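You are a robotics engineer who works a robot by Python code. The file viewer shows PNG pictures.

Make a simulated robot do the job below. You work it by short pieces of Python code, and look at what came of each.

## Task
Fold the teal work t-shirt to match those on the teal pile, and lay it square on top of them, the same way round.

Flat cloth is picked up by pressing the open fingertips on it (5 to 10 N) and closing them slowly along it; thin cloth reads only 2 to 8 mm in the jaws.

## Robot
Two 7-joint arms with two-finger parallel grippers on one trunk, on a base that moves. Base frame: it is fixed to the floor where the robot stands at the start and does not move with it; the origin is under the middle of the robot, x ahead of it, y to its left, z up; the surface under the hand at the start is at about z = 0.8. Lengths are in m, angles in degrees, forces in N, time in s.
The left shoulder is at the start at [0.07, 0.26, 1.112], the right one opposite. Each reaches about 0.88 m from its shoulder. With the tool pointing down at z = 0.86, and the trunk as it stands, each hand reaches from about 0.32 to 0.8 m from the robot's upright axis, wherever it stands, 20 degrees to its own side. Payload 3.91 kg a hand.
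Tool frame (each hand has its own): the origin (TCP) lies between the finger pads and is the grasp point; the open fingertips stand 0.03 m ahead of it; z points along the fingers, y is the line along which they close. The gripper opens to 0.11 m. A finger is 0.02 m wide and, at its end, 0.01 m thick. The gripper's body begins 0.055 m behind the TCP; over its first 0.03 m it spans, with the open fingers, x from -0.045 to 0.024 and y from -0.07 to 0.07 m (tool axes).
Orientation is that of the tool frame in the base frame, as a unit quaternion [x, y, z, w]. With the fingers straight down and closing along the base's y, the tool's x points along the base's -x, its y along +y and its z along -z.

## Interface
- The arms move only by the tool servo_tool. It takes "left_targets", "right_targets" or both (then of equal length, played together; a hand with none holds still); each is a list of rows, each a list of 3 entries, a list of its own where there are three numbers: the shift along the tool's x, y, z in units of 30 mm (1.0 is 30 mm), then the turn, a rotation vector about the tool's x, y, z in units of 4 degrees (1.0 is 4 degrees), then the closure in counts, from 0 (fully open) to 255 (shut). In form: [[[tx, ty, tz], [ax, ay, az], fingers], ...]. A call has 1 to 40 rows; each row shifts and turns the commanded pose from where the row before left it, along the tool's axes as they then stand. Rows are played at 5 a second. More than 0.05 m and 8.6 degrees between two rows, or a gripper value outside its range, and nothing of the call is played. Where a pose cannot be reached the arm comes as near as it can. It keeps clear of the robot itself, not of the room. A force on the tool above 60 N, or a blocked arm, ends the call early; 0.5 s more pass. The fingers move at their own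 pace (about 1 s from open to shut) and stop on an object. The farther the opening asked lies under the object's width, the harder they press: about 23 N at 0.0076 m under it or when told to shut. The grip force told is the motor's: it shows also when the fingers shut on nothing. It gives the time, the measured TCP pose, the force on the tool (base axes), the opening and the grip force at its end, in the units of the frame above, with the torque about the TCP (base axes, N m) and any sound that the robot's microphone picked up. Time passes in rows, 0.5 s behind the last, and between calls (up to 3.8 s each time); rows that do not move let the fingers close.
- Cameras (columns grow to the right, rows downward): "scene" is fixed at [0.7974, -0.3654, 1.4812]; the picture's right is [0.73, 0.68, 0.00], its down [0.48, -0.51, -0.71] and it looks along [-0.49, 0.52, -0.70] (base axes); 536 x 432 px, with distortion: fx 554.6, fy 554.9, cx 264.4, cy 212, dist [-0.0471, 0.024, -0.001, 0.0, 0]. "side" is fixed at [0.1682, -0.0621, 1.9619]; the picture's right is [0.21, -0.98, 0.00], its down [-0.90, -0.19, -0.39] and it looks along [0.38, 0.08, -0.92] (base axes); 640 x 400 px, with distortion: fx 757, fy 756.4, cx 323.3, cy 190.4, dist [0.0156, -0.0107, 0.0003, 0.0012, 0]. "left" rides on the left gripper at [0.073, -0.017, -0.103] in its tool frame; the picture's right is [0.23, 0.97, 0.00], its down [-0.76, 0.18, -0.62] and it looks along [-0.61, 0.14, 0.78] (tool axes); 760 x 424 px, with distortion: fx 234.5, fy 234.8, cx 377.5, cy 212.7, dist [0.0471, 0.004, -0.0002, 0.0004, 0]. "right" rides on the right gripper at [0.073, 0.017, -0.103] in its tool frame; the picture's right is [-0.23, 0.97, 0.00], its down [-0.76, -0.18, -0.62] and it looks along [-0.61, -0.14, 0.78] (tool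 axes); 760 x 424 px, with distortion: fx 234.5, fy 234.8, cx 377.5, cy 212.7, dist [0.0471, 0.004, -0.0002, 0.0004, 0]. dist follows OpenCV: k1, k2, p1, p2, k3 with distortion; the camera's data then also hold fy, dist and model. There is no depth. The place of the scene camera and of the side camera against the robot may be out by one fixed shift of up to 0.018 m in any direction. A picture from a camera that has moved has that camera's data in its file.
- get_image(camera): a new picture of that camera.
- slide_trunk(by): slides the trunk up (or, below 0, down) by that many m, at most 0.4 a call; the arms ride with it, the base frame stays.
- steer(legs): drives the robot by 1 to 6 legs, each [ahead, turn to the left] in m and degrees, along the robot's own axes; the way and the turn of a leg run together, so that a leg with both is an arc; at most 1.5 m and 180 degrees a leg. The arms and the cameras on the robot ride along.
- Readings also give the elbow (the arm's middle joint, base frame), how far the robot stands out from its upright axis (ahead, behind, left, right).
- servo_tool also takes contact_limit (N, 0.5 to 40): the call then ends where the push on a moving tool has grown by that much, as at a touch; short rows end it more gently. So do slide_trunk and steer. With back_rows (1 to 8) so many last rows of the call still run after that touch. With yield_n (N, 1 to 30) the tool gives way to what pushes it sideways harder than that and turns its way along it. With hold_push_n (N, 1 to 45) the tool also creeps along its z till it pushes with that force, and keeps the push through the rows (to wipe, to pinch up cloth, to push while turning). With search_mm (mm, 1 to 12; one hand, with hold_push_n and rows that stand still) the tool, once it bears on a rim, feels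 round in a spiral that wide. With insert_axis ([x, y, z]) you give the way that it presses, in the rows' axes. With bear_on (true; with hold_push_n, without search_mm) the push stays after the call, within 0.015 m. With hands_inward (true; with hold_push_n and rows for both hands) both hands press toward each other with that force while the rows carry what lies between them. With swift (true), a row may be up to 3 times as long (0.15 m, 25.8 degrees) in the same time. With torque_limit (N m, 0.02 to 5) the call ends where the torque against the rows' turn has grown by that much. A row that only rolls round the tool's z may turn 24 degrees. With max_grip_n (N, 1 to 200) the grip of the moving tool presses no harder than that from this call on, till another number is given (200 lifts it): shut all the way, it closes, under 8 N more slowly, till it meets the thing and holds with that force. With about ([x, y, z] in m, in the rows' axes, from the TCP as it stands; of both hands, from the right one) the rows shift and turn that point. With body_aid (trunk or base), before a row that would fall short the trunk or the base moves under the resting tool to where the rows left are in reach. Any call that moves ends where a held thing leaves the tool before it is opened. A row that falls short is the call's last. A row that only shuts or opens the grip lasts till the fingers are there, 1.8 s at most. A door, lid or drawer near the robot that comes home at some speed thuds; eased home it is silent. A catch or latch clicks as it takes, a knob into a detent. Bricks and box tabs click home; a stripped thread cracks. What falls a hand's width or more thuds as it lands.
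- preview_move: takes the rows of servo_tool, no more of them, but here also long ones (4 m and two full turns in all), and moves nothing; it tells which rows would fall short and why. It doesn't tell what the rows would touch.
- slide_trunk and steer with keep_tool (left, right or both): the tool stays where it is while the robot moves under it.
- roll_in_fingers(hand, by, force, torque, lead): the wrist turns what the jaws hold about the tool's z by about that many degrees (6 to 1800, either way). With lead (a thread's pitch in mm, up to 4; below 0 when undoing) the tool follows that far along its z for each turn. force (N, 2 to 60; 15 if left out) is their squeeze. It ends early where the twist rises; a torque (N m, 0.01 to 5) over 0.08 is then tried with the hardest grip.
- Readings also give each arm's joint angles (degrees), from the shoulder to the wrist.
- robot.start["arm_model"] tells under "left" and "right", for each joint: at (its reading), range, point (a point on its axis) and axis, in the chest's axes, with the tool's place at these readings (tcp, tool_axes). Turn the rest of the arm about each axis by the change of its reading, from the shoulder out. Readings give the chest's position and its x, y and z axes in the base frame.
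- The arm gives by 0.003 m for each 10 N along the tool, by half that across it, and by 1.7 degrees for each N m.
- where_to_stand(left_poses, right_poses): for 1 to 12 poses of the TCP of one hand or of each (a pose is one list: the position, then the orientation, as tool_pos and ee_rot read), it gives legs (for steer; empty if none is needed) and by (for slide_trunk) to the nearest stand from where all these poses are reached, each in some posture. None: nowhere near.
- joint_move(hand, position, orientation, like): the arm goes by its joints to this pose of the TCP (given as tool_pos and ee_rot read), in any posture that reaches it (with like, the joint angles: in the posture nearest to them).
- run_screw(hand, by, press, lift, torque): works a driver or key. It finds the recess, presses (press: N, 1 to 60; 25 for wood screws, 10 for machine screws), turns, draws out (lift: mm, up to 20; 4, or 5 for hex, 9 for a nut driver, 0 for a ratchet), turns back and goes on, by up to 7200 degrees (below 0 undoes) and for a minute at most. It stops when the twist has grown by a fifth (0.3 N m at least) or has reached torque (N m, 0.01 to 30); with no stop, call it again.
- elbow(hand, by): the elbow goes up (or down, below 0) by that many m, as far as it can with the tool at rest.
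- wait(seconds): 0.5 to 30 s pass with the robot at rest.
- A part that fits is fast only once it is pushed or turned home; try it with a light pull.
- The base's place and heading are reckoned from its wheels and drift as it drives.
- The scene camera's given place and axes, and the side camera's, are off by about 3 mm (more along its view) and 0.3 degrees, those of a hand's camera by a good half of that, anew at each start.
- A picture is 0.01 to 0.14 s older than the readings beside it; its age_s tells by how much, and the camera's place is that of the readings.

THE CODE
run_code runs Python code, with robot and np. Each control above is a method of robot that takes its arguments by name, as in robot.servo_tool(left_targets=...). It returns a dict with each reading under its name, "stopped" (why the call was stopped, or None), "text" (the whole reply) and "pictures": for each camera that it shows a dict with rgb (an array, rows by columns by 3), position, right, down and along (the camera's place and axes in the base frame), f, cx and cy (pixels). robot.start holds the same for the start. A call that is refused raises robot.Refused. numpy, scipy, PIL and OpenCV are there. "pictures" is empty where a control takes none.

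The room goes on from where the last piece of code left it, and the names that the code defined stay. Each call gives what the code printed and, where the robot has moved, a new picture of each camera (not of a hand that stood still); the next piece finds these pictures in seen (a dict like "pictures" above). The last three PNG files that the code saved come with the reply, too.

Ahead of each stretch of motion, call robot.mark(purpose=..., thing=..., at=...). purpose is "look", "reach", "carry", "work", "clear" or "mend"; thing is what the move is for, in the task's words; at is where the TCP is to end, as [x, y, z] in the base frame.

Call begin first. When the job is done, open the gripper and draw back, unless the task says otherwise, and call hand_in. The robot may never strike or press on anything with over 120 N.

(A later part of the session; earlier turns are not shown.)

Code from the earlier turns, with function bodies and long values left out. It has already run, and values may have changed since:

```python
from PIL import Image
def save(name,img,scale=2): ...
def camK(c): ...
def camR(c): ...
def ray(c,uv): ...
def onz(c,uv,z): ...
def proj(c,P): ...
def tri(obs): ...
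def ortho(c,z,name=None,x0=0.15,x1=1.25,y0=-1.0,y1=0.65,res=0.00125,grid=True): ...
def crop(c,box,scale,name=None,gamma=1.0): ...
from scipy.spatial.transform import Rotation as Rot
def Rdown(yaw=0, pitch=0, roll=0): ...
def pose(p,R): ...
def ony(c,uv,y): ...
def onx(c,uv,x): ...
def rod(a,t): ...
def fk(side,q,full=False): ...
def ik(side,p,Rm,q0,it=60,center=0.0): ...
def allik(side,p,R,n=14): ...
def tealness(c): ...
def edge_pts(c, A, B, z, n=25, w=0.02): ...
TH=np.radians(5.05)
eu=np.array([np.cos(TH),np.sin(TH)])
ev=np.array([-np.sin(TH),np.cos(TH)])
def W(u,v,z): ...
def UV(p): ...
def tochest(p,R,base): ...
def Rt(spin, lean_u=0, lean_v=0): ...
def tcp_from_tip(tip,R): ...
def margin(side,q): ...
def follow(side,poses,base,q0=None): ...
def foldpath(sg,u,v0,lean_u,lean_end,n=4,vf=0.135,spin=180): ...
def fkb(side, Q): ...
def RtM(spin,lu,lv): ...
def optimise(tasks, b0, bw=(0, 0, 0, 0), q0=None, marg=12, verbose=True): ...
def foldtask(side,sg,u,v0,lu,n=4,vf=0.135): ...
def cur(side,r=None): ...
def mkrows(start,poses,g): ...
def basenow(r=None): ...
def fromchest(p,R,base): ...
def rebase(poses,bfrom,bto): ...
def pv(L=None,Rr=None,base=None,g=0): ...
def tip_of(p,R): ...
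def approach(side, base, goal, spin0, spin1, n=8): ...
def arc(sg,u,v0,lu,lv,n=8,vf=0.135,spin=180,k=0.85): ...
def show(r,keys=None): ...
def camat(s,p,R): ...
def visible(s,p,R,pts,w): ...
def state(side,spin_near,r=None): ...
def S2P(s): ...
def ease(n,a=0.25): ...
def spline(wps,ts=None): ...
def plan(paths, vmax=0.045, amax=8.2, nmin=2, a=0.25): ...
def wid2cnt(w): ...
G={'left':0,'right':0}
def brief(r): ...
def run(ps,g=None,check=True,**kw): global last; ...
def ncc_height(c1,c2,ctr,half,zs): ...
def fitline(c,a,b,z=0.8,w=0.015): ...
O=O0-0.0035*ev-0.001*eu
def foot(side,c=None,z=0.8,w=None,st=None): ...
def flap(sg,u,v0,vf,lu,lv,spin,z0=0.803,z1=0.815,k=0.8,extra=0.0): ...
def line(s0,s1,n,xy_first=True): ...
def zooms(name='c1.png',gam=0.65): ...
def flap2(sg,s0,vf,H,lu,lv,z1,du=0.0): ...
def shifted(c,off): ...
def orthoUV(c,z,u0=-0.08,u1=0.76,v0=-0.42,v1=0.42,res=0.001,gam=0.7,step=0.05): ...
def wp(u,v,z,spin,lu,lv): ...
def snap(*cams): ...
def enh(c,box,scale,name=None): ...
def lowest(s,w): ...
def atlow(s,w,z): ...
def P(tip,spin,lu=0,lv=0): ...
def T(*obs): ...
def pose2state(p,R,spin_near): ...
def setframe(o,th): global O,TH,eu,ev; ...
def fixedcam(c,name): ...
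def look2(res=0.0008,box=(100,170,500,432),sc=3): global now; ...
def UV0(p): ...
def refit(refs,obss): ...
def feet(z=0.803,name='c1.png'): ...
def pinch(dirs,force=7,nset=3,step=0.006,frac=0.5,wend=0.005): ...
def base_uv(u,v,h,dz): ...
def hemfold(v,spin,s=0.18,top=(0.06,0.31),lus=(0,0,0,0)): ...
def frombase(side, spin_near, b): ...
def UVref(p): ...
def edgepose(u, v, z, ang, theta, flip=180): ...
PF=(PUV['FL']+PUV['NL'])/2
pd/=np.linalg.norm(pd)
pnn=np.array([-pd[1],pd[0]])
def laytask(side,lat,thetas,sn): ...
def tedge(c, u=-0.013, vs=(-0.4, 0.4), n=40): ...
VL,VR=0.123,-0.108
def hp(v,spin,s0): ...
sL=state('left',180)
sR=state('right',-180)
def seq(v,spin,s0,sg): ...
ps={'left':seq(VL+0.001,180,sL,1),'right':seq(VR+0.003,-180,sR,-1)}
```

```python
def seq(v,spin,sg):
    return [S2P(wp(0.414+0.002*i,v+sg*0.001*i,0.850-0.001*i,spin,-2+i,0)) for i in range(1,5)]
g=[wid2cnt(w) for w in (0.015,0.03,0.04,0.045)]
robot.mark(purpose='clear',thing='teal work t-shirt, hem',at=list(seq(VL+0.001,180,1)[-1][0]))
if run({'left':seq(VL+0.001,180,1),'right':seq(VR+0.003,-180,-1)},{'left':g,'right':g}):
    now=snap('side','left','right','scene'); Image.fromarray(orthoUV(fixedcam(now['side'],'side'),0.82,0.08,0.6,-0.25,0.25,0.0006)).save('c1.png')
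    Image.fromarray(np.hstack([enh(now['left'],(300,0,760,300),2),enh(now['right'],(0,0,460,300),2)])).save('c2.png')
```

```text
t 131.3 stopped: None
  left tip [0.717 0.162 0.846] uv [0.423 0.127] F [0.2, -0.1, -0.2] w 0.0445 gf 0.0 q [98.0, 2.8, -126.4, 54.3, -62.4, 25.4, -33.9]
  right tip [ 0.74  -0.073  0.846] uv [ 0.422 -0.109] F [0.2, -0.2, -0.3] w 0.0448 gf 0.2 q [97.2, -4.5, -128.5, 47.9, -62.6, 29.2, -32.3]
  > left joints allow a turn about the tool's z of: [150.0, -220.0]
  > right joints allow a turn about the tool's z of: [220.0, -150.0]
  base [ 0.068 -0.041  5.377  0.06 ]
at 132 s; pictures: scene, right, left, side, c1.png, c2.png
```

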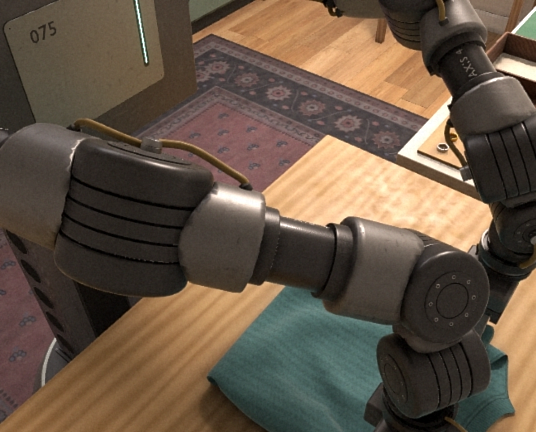

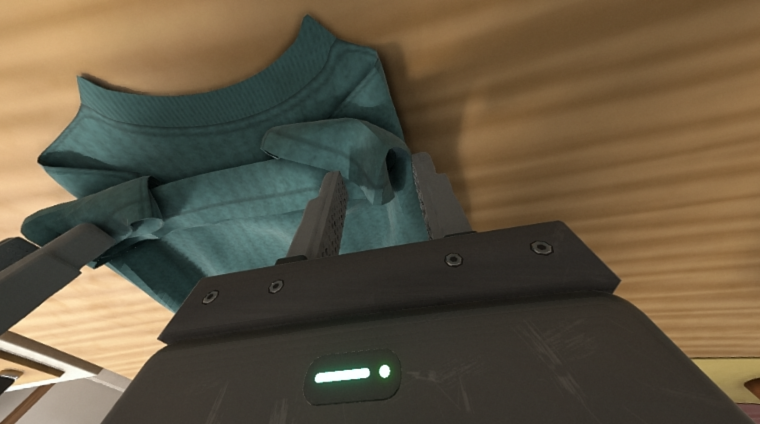

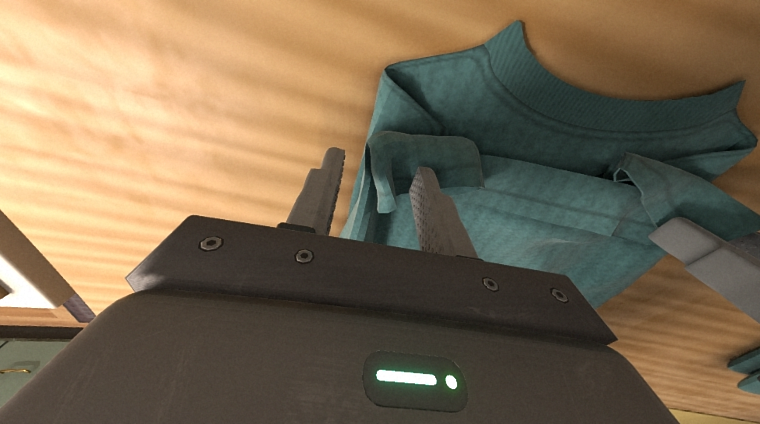

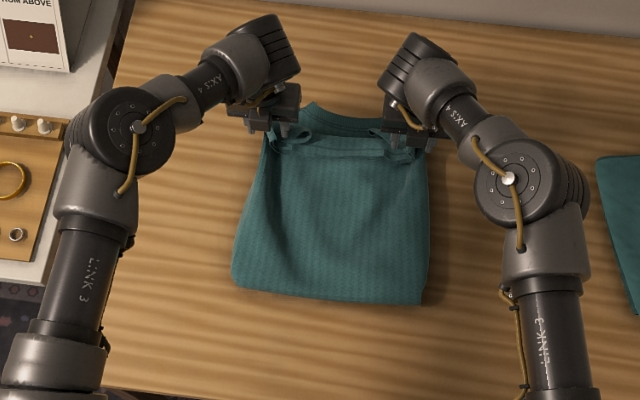

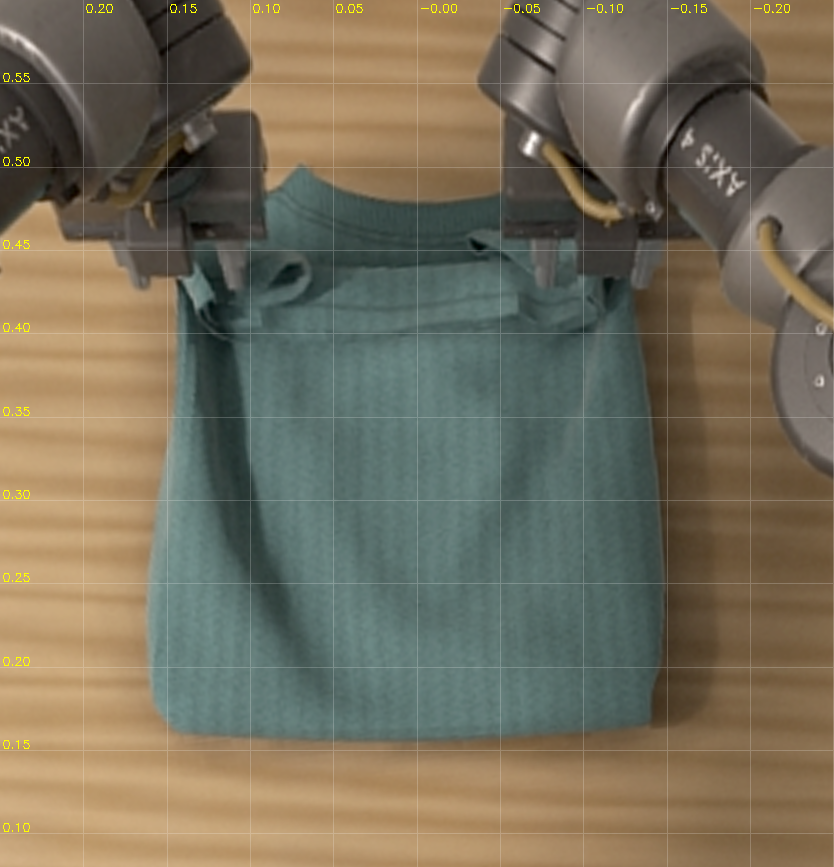

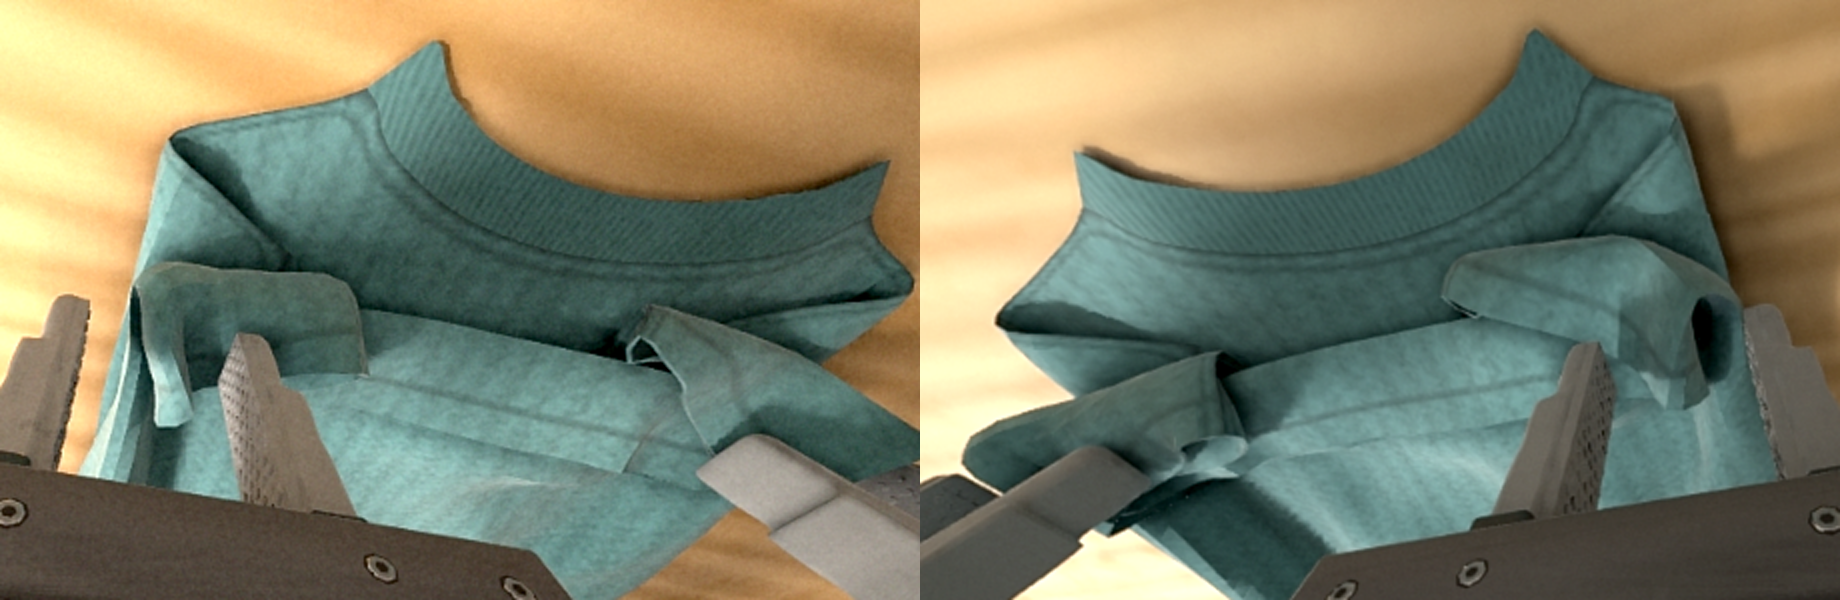

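```python
cs=fixedcam(seen['side'],'side')
print([ (z,UV(onz(seen['left'],(560,222),z)),UV(onz(seen['right'],(230,216),z)),UV(onz(cs,(340,155),z))) for z in (0.82,0.83)])
sL=state('left',180); sR=state('right',-180)
def stroke(v0,v,spin,s0):
    a=atlow(wp(0.374,v,0.82,spin,10,0),0.045,0.8225)
    f1=spline([s0,wp(0.385,v0+(v-v0)*0.3,0.85,spin,4,0),wp(0.37,v,0.842,spin,8,0),a])
    f2=spline([a,atlow(wp(0.43,v,0.82,spin,13,0),0.045,0.8215),atlow(wp(0.50,v,0.82,spin,20,0),0.045,0.820)])
    return f1,f2
l1,l2=stroke(0.127,0.095,180,sL); r1,r2=stroke(-0.109,-0.075,-180,sR)
a=plan({'left':l1,'right':r1},vmax=0.02); b=plan({'left':l2,'right':r2},vmax=0.015)
robot.mark(purpose='work',thing='teal work t-shirt, smooth the hem',at=list(b['left'][-1][0]))
if run({s:a[s]+b[s] for s in a}):
    now=snap('side','left','right','scene'); Image.fromarray(orthoUV(fixedcam(now['side'],'side'),0.82,0.08,0.6,-0.25,0.25,0.0006)).save('c1.png')
```

```text
[(0.82, array([ 0.398, -0.042]), array([0.398, 0.028]), array([0.404, 0.011])), (0.83, array([ 0.404, -0.031]), array([0.403, 0.018]), array([0.4  , 0.011]))]
t 135.7 stopped: None
  left tip [0.797 0.138 0.823] uv [0.5   0.095] F [0.1, 0.3, -0.1] w 0.0445 gf 0.0 q [92.6, -1.2, -125.5, 47.0, -52.2, 8.7, -33.1]
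  right tip [ 0.814 -0.033  0.824] uv [ 0.5   -0.076] F [0.3, -0.2, -0.2] w 0.0448 gf 0.0 q [91.1, -9.3, -128.7, 37.5, -52.4, 14.1, -31.9]
  > left joints allow a turn about the tool's z of: [150.0, -360.0]
  > right joints allow a turn about the tool's z of: [360.0, -150.0]
  base [ 0.068 -0.041  5.377  0.06 ]
at 136 s; pictures: scene, right, left, side, c1.png
```

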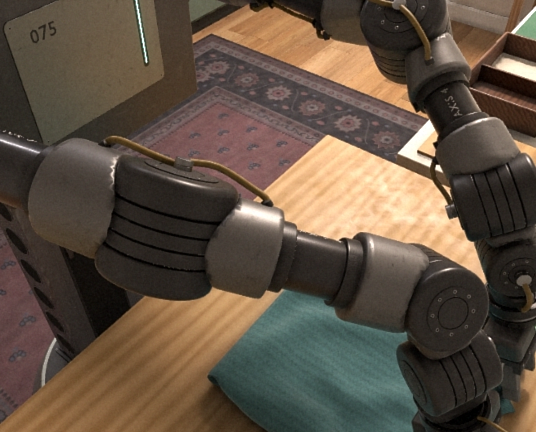

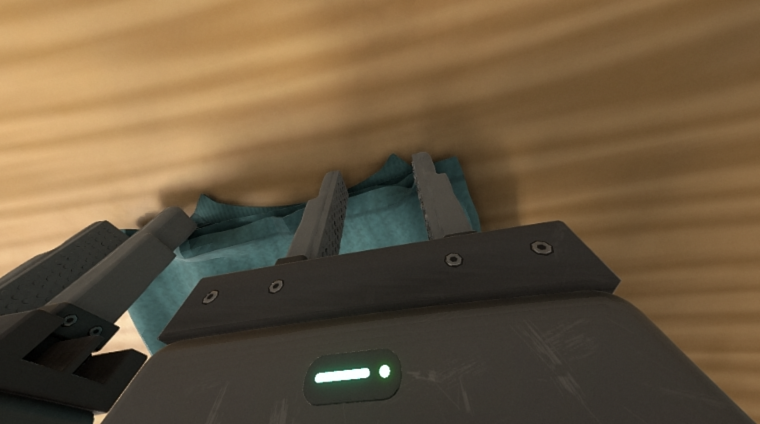

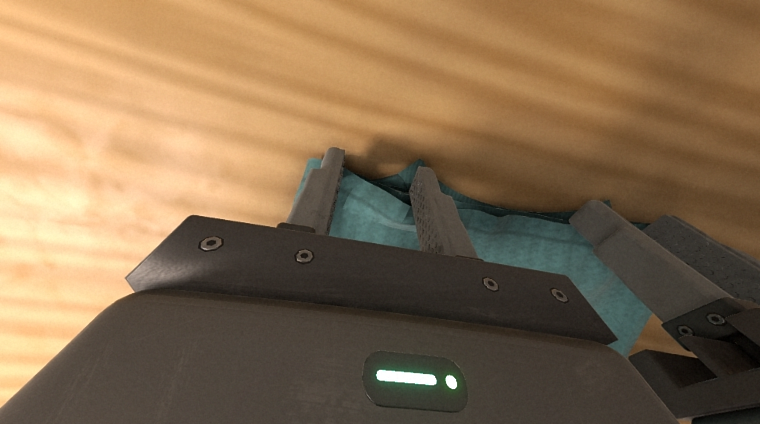

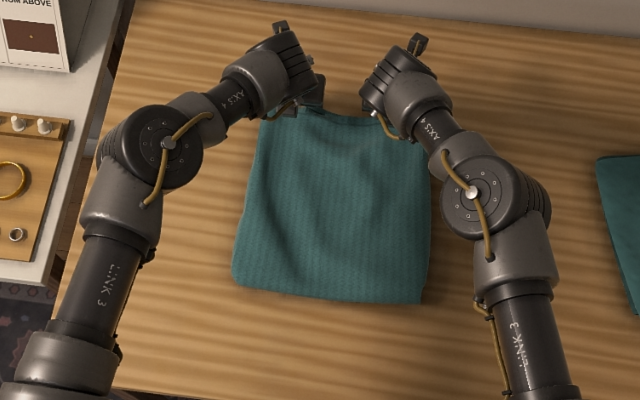

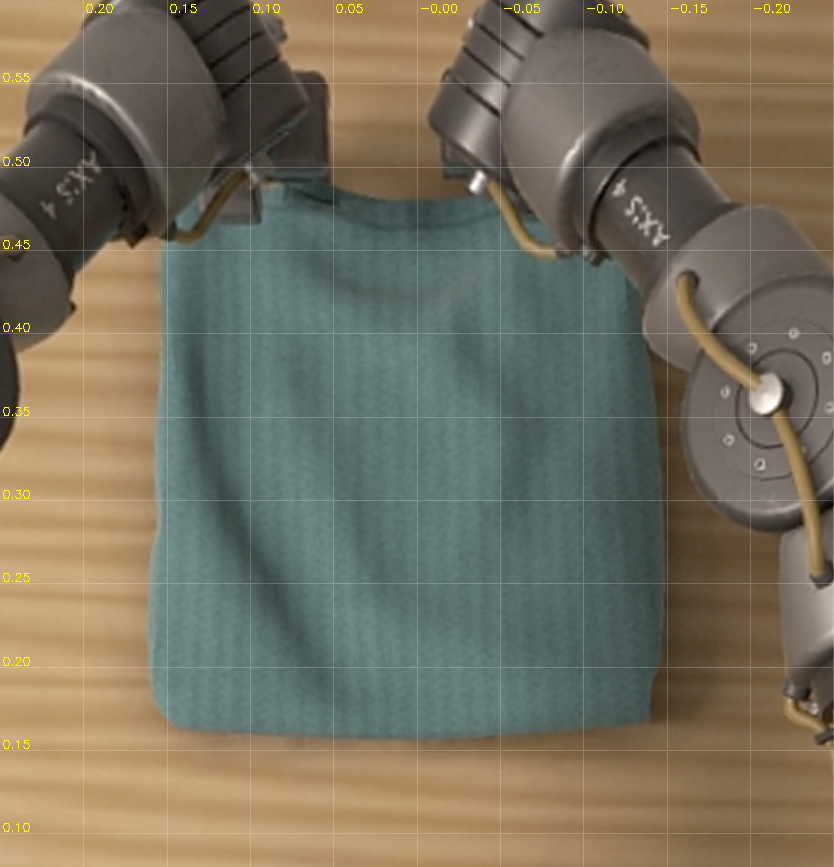

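```python
P12=dict(seen)
def epose(u,v,z,ang,theta,side_lean=0,flip=180):
    # closing axis in the vertical plane along direction ang (uv frame); fingers lean theta toward ang, and side_lean toward ang+90
    R=Rot.from_euler('z',TH+np.radians(ang+90))*Rot.from_euler('x',-theta,degrees=True)*Rot.from_euler('y',-side_lean,degrees=True)*Rot.from_euler('z',flip,degrees=True)*Rot.from_quat([0,1,0,0])
    return (tcp_from_tip(W(u,v,z),R),R)
def es(u,v,z,ang,theta,sl,flip,sn): return pose2state(*epose(u,v,z,ang,theta,sl,flip),sn)
# rigid trailer model for dragging by the corner
def dragpath(A,phi0,dphi,out=15,n=12,lat=0.105):
    Ltr=0.272; b0=phi0-np.degrees(np.arctan2(lat,0.16)); A=np.array(A,float); res=[(A.copy(),phi0)]; m=20
    for i in range(n*m):
        ph=phi0+dphi*(i+0.5)/(n*m); be=np.radians(b0+ph-phi0); ds=Ltr*np.radians(dphi)/(n*m)
        A+=ds*np.array([np.sin(be),-np.cos(be)])-ds*np.tan(np.radians(out))*np.array([np.cos(be),np.sin(be)])
        if (i+1)%m==0: res.append((A.copy(),phi0+dphi*(i+1)/(n*m)))
    return res
dp=dragpath((0.19,0.112),0,85,out=15); print([(a.round(3).tolist(),round(p)) for a,p in dp[::2]])
sR=state('right',-180); sL=state('left',180)
for sl in (0,10,20):
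    pre=es(0.175,0.112,0.85,0,6,sl,0,-270); dn=es(0.175,0.112,0.808,0,6,sl,0,-270)
    fR=spline([sR,wp(0.44,-0.07,0.88,-190,12,0),wp(0.28,0.04,0.89,-235,5,sl*0.7),pre]); fL=spline([sL,wp(0.46,0.13,0.89,180,15,0),wp(0.36,0.25,0.96,200,0,0)])
    Rr=[S2P(fR(t)) for t in np.linspace(0,1,9)[1:]]+[S2P(dn)]+[epose(a[0],a[1],0.812,p,6,sl*(1-p/85),0) for a,p in dp]
    L=[S2P(fL(t)) for t in np.linspace(0,1,9)[1:]]; L+=[L[-1]]*(len(Rr)-len(L))
    print(sl,pre.round(2),[l[:200] for l in pv(L,Rr).strip().split('\n')])
```

```text
[([0.19, 0.112], 0), ([0.144, 0.06], 14), ([0.113, -0.002], 28), ([0.097, -0.07], 42), ([0.099, -0.139], 57), ([0.117, -0.206], 71), ([0.152, -0.267], 85)]
0 [   0.47    0.12    0.85 -270.      6.     -0.  ] ['every row is in reach']
10 [   0.47    0.12    0.85 -268.95    5.91   10.05] ['every row is in reach']
20 [   0.47    0.12    0.85 -267.94    5.64   20.1 ] ['every row is in reach']
at 136 s; pictures: scene, side
```

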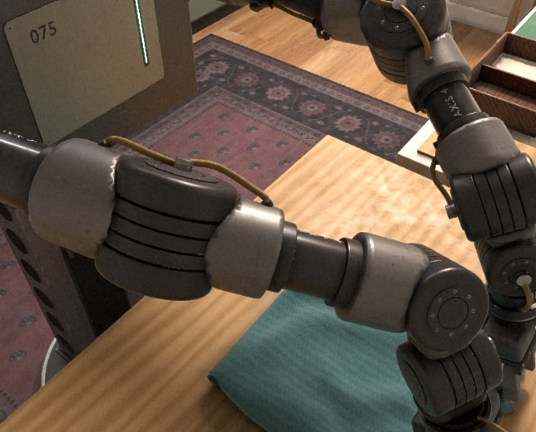

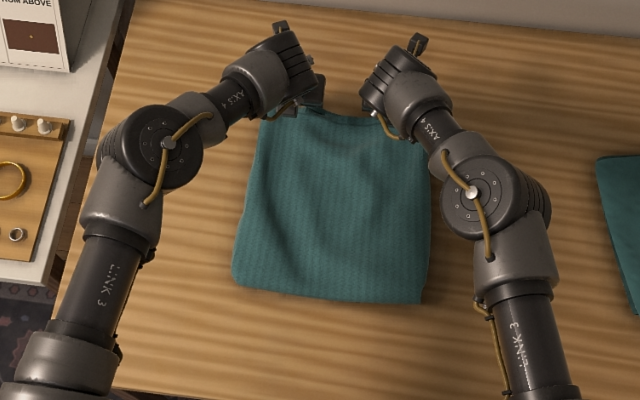

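```python
pre=es(0.175,0.112,0.855,0,6,6,0,-270)
fR=spline([sR,wp(0.46,-0.07,0.875,-188,14,0),wp(0.28,0.04,0.89,-235,6,5),pre]); fL=spline([sL,wp(0.47,0.13,0.885,183,15,0),wp(0.35,0.26,0.96,215,0,0)])
ps=plan({'left':fL,'right':fR}); print(len(ps['left']))
robot.mark(purpose='reach',thing='folded teal work t-shirt, closed end',at=list(ps['right'][-1][0]))
if run(ps,{'right':wid2cnt(0.052),'left':wid2cnt(0.052)}):
    n_=feet(0.803); now=snap('side','scene')
    Image.fromarray(np.hstack([orthoUV(fixedcam(now['side'],'side'),0.815,0.08,0.58,-0.22,0.22,0.0007),orthoUV(fixedcam(now['scene'],'scene'),0.815,0.08,0.58,-0.22,0.22,0.0007)])).save('c2.png')
```

```text
16
t 139.6 stopped: None
  left tip [0.632 0.287 0.961] uv [0.351 0.26 ] F [0.1, 0.0, 0.1] w 0.0515 gf 0.1 q [114.3, 26.4, -122.1, 84.3, -71.8, 23.9, 0.7]
  right tip [0.471 0.123 0.853] uv [0.175 0.113] F [0.0, -0.3, -0.2] w 0.0517 gf 0.1 q [95.8, -16.0, -103.4, 92.4, -71.2, -2.8, 107.9]
  > left joints allow a turn about the tool's z of: [180.0, -170.0]
  > right joints allow a turn about the tool's z of: [60.0, -170.0]
  base [ 0.068 -0.041  5.377  0.06 ]
at 140 s; pictures: scene, right, left, side, c1.png, c2.png
```

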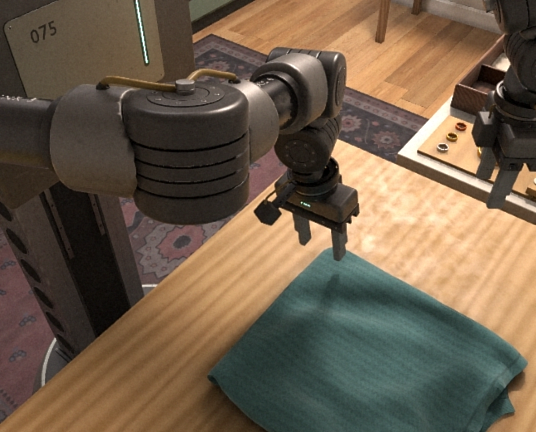

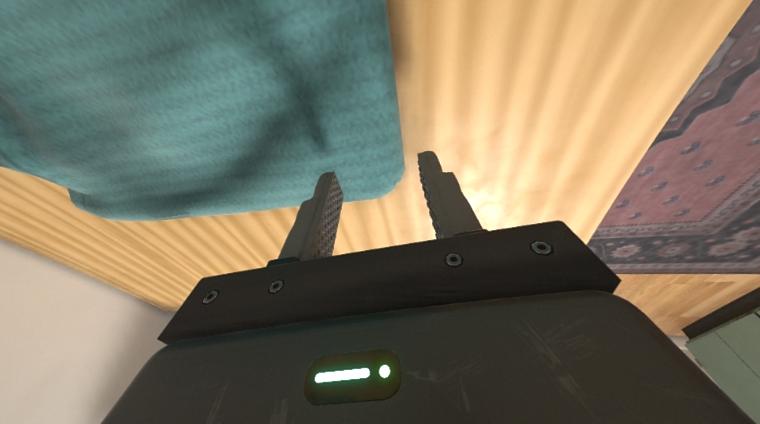

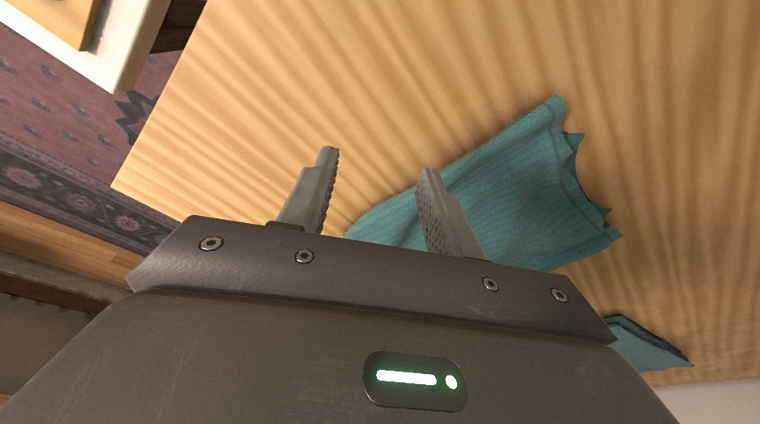

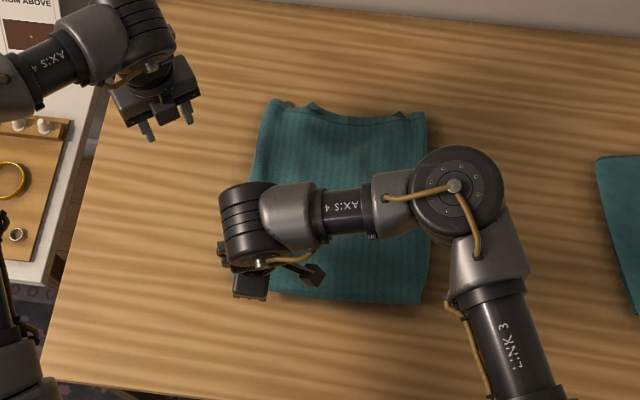

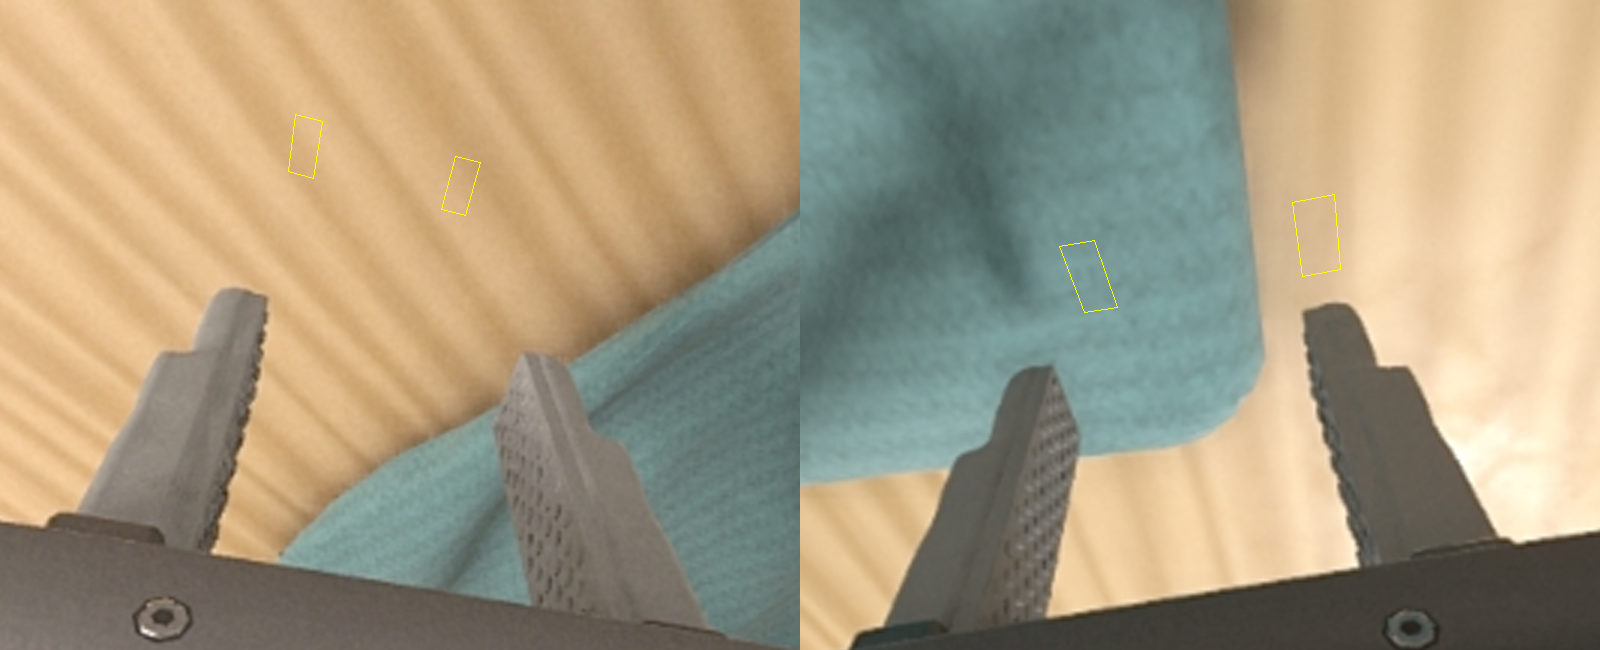

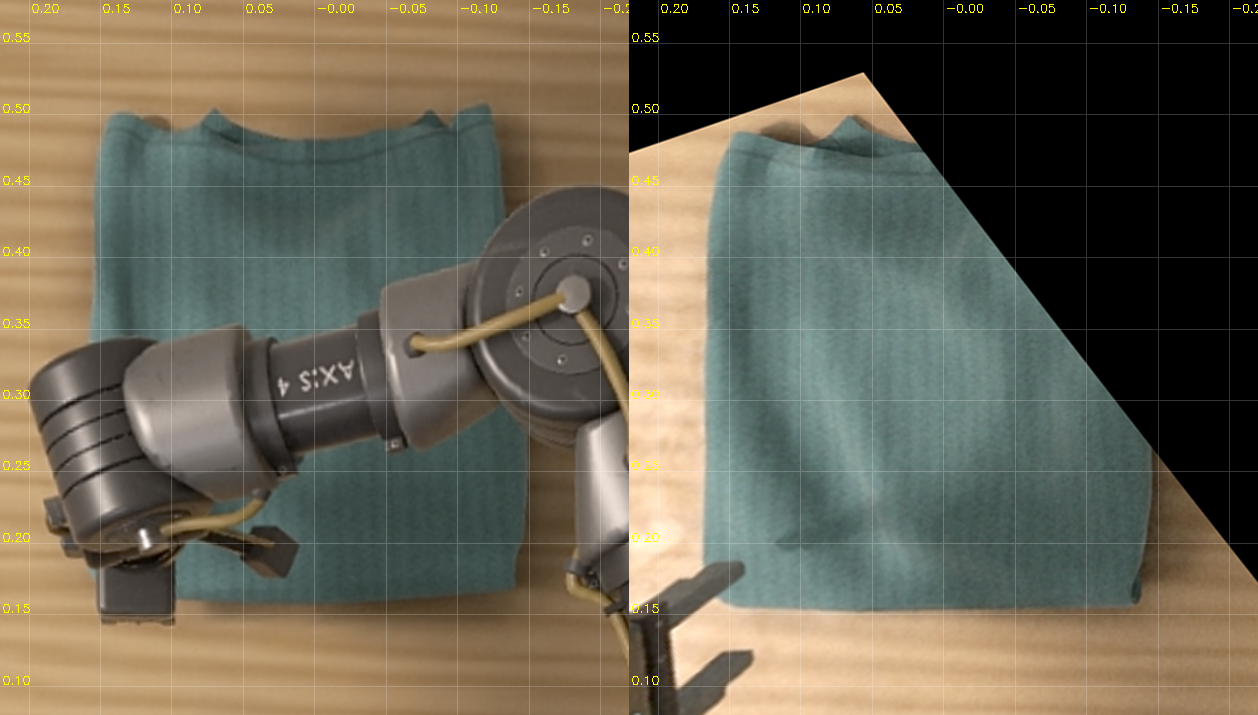

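```python
sR=state('right',-270); dn=es(0.173,0.113,0.80,0,6,6,0,-270)
mid=dn.copy(); mid[2]=0.825
run({'right':line(sR,mid,3)})
run({'right':line(state('right',-270),dn,6)},contact_limit=3)
print('outer finger lowest',lowest(state('right',-270),0.052))
robot.mark(purpose='work',thing='folded teal work t-shirt, pinch the closed end',at=list(cur('right')[0]+np.r_[eu*0.02,0]))
pinch({'right':eu},force=5,nset=2,frac=0.45,wend=0.009)
```

```text
t 140.6 stopped: None
  left tip [0.633 0.287 0.961] uv [0.351 0.26 ] F [0.3, 0.1, 0.0] w 0.0515 gf 0.1 q [114.3, 26.4, -122.1, 84.2, -71.8, 23.9, 0.7]
  right tip [0.471 0.123 0.825] uv [0.174 0.113] F [0.3, -0.3, -0.3] w 0.0517 gf 0.0 q [92.4, -16.1, -105.7, 90.9, -69.3, -5.4, 106.3]
  > right joints allow a turn about the tool's z of: [70.0, -150.0]
  base [ 0.068 -0.041  5.377  0.06 ]
t 142.6 stopped: stopped in row 6 (right hand): the force on the tool changed by as much as was asked; the commanded pose now lies on the row's line, as far along as the tool got
  left tip [0.632 0.287 0.961] uv [0.35 0.26] F [0.3, 0.0, -0.2] w 0.0515 gf 0.0 q [114.3, 26.4, -122.1, 84.2, -71.8, 23.9, 0.7]
  right tip [0.47  0.123 0.808] uv [0.173 0.113] F [-0.1, -0.5, 2.4] w 0.0517 gf 0.1 q [90.4, -16.4, -107.2, 89.8, -68.5, -7.1, 105.4]
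  > right joints allow a turn about the tool's z of: [70.0, -280.0]
  > stopped in row 6 (right hand): the force on the tool changed by as much as was asked; the commanded pose now lies on the row's line, as far along as the tool got
  base [ 0.068 -0.041  5.377  0.06 ]
outer finger lowest 0.802610651735113
t 145.4 stopped: None
  left tip [0.632 0.287 0.961] uv [0.35 0.26] F [0.1, 0.1, -0.4] w 0.0515 gf 0.1 q [114.3, 26.4, -122.1, 84.2, -71.8, 23.9, 0.7]
  right tip [0.488 0.125 0.809] uv [0.191 0.113] F [-1.2, -0.4, 5.8] w 0.0082 gf 10.1 q [90.6, -16.1, -107.3, 85.7, -67.9, -4.7, 101.2]
  > right joints allow a turn about the tool's z of: [70.0, -280.0]
  base [ 0.068 -0.041  5.377  0.06 ]
at 145 s; pictures: scene, right, side
```

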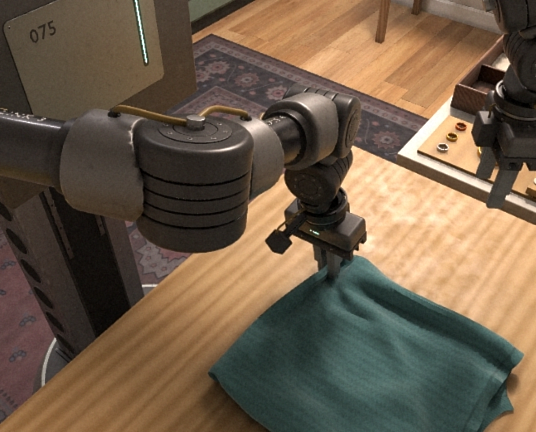

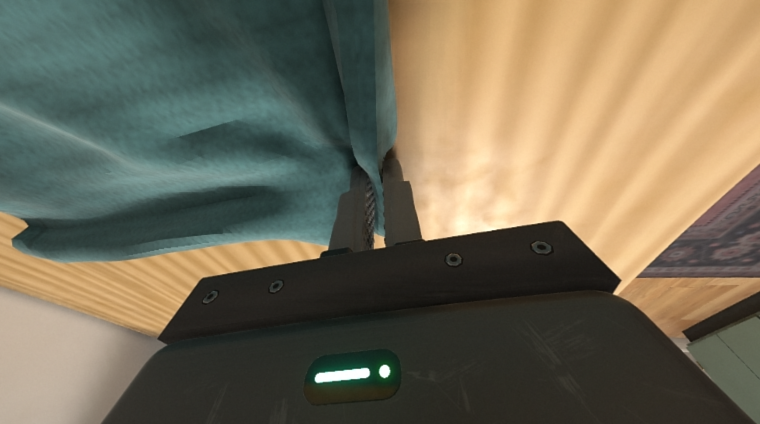

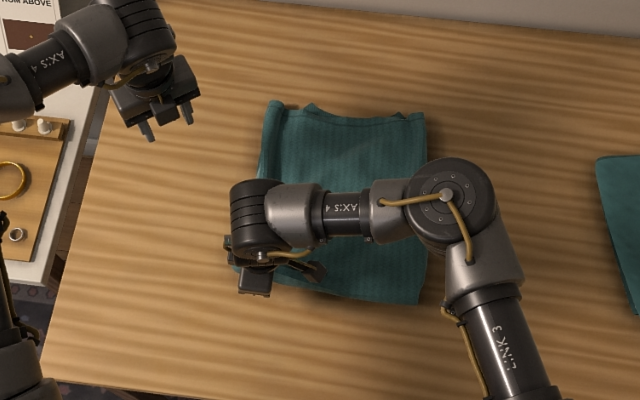

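```python
sR=state('right',-270); A0=UV(sR[:3])
dp=dragpath(A0,0,85,out=18,n=17)
SS=[sR]+[es(a[0],a[1],0.815,p,6,6*(1-p/85),0,-270+p) for a,p in dp[1:]]
fD=spline(SS,np.linspace(0,1,len(SS)))
ps=plan({'right':lambda t:fD(0.5*t)},vmax=0.02); print(len(ps['right']),dp[-1])
robot.mark(purpose='carry',thing='folded teal work t-shirt, turn it on the table',at=list(S2P(SS[-1])[0]))
if run(ps): look2(res=0.001,box=(60,130,536,432),sc=2)
```

```text
14 (array([ 0.132, -0.269]), 85.0)
t 149.0 stopped: None
  left tip [0.632 0.287 0.961] uv [0.351 0.26 ] F [-0.1, 0.1, -0.4] w 0.0515 gf 0.1 q [114.5, 26.4, -122.1, 84.2, -71.9, 24.1, 0.6]
  right tip [ 0.402 -0.063  0.813] uv [ 0.088 -0.066] F [0.6, 0.4, 0.1] w 0.0061 gf 5.6 q [92.9, 5.0, -111.3, 132.0, -68.2, -17.2, 80.8]
  > right joints allow a turn about the tool's z of: [90.0, -250.0]
  base [ 0.068 -0.041  5.377  0.058]
at 149 s; pictures: scene, right, side, c1.png, c2.png
```

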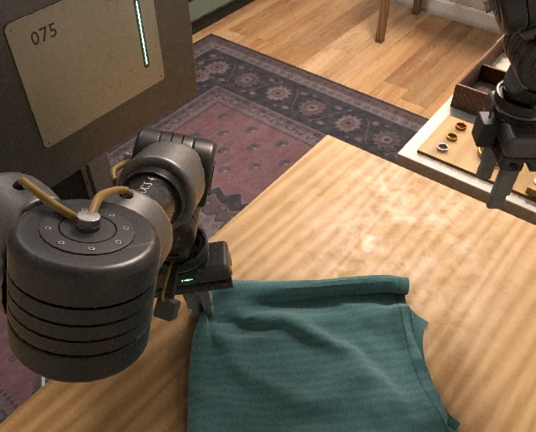

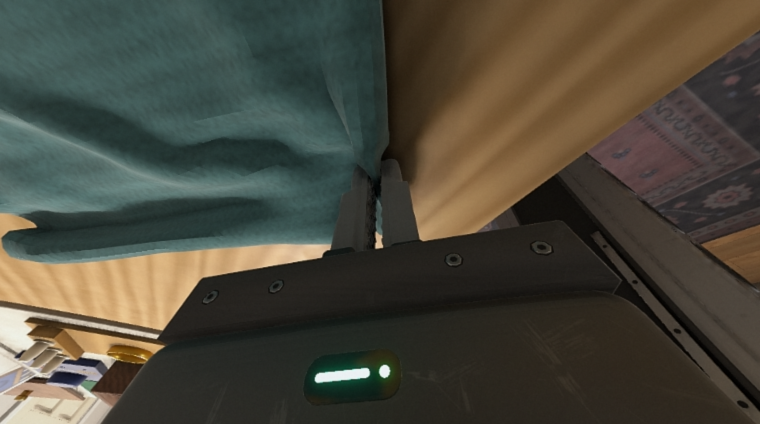

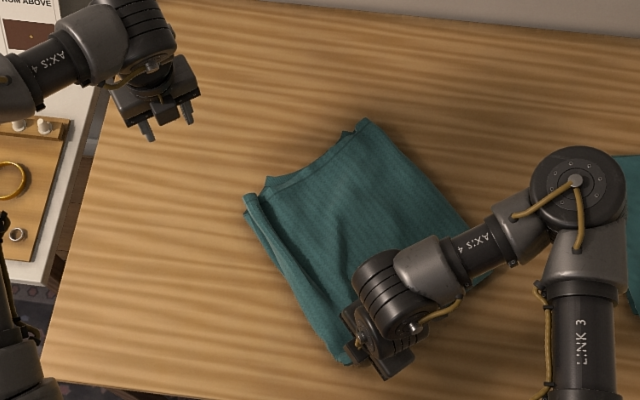

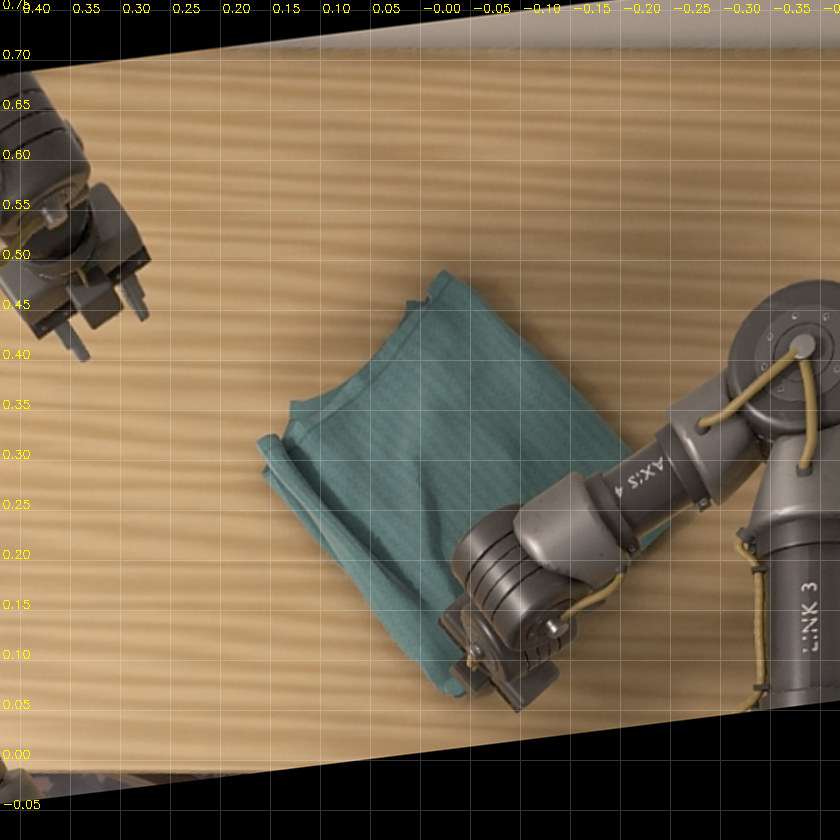

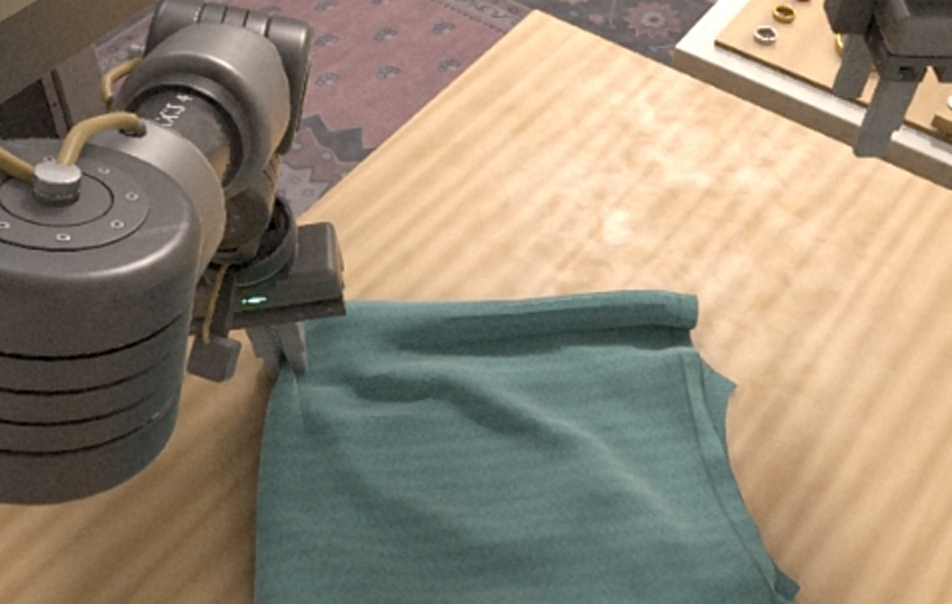

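```python
import inspect
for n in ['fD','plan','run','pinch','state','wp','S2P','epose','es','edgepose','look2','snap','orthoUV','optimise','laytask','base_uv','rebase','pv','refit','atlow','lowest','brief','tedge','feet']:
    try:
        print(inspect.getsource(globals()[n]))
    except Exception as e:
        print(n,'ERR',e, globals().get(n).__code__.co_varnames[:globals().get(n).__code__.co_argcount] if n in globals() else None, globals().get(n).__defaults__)
print(state('right',-227), state('left',215), G)
```

```text
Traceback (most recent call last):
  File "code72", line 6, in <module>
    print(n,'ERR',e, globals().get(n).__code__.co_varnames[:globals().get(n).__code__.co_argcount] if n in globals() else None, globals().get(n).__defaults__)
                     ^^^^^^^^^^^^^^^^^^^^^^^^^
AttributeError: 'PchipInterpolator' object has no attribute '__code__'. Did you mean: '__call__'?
at 149 s; pictures: none, as the robot has not moved
```

```python
print(state('right',-227), state('left',215), G)
print(fD(0.5),fD(0.75),fD(1.0))
print(O,TH,eu,ev,PF,pd,pnn)
```

```text
[   0.402   -0.063    0.813 -227.228    2.497    6.312] [  0.632   0.287   0.961 215.007  -0.362   0.024] {'left': 134.45454545454547, 'right': 255.0}
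[   0.402   -0.063    0.815 -227.212    2.384    6.269] [   0.416   -0.168    0.815 -206.103    1.303    6.046] [   0.466   -0.26     0.815 -184.973    0.522    5.977]
[ 0.309 -0.006] 0.097655152797632 [0.995 0.098] [-0.098  0.995] [ 0.311 -0.446] [ 0.229 -0.973] [0.973 0.229]
at 149 s; pictures: none, as the robot has not moved
```

```python
n=snap('side','scene','left','right')
Image.fromarray(crop(n['side'],(0,0,640,400),2,gamma=0.8)).save('a1.png')
Image.fromarray(crop(n['scene'],(0,0,536,432),2,gamma=0.8)).save('a2.png')
Image.fromarray(crop(n['right'],(0,0,760,424),1.6,gamma=0.8)).save('a3.png')
```

```text
at 150 s; pictures: a1.png, a2.png, a3.png
```

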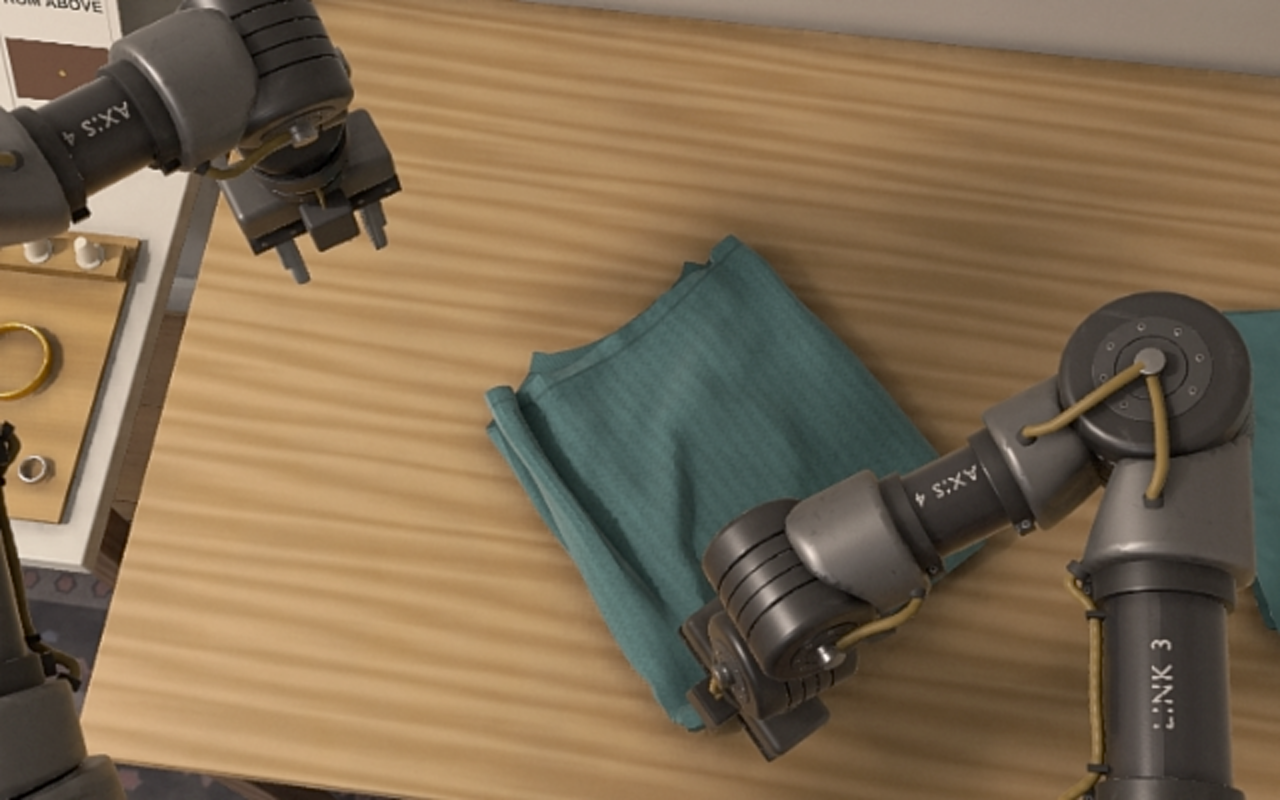

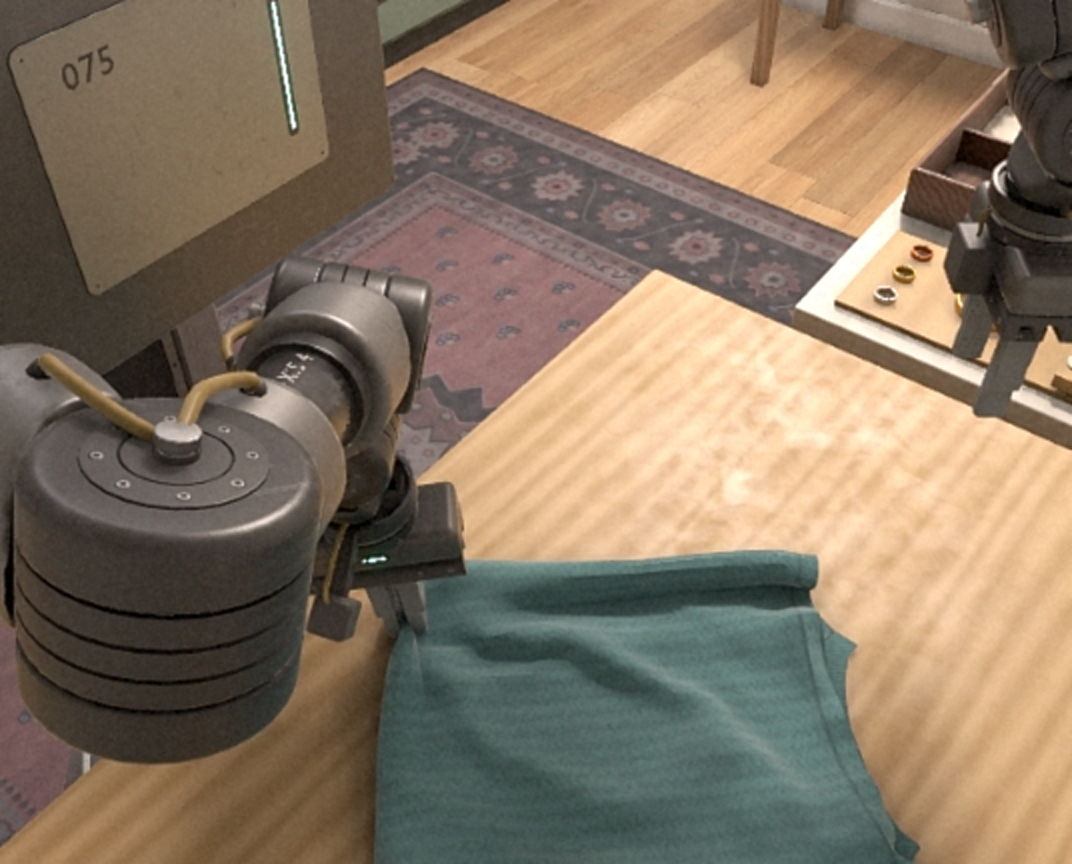

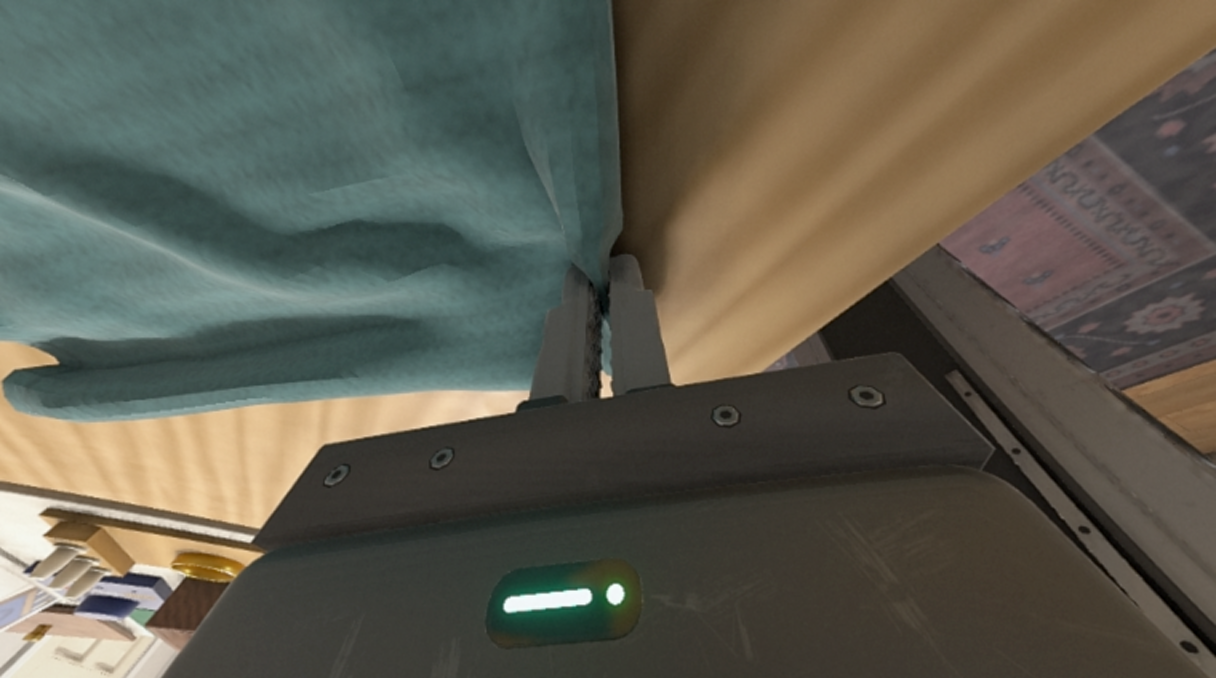

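```python
robot.mark(purpose='carry',thing='teal work t-shirt',at=[float(x) for x in S2P(fD(1.0))[0]])
ps=plan({'right':lambda t:fD(0.5+0.5*t)},vmax=0.02); print(len(ps['right']))
run(ps)
look2()
```

```text
14
t 152.9 stopped: None
  left tip [0.632 0.287 0.961] uv [0.351 0.26 ] F [0.2, 0.1, -0.2] w 0.0515 gf 0.1 q [114.4, 26.4, -122.1, 84.2, -71.8, 24.0, 0.6]
  right tip [ 0.467 -0.26   0.815] uv [ 0.133 -0.269] F [0.2, 0.1, 0.1] w 0.0047 gf 22.6 q [94.2, 44.8, -114.2, 133.3, -66.1, -12.3, -0.6]
  > right joints allow a turn about the tool's z of: [170.0, -170.0]
  base [ 0.068 -0.041  5.377  0.059]
at 153 s; pictures: scene, right, side, c1.png, c2.png
```

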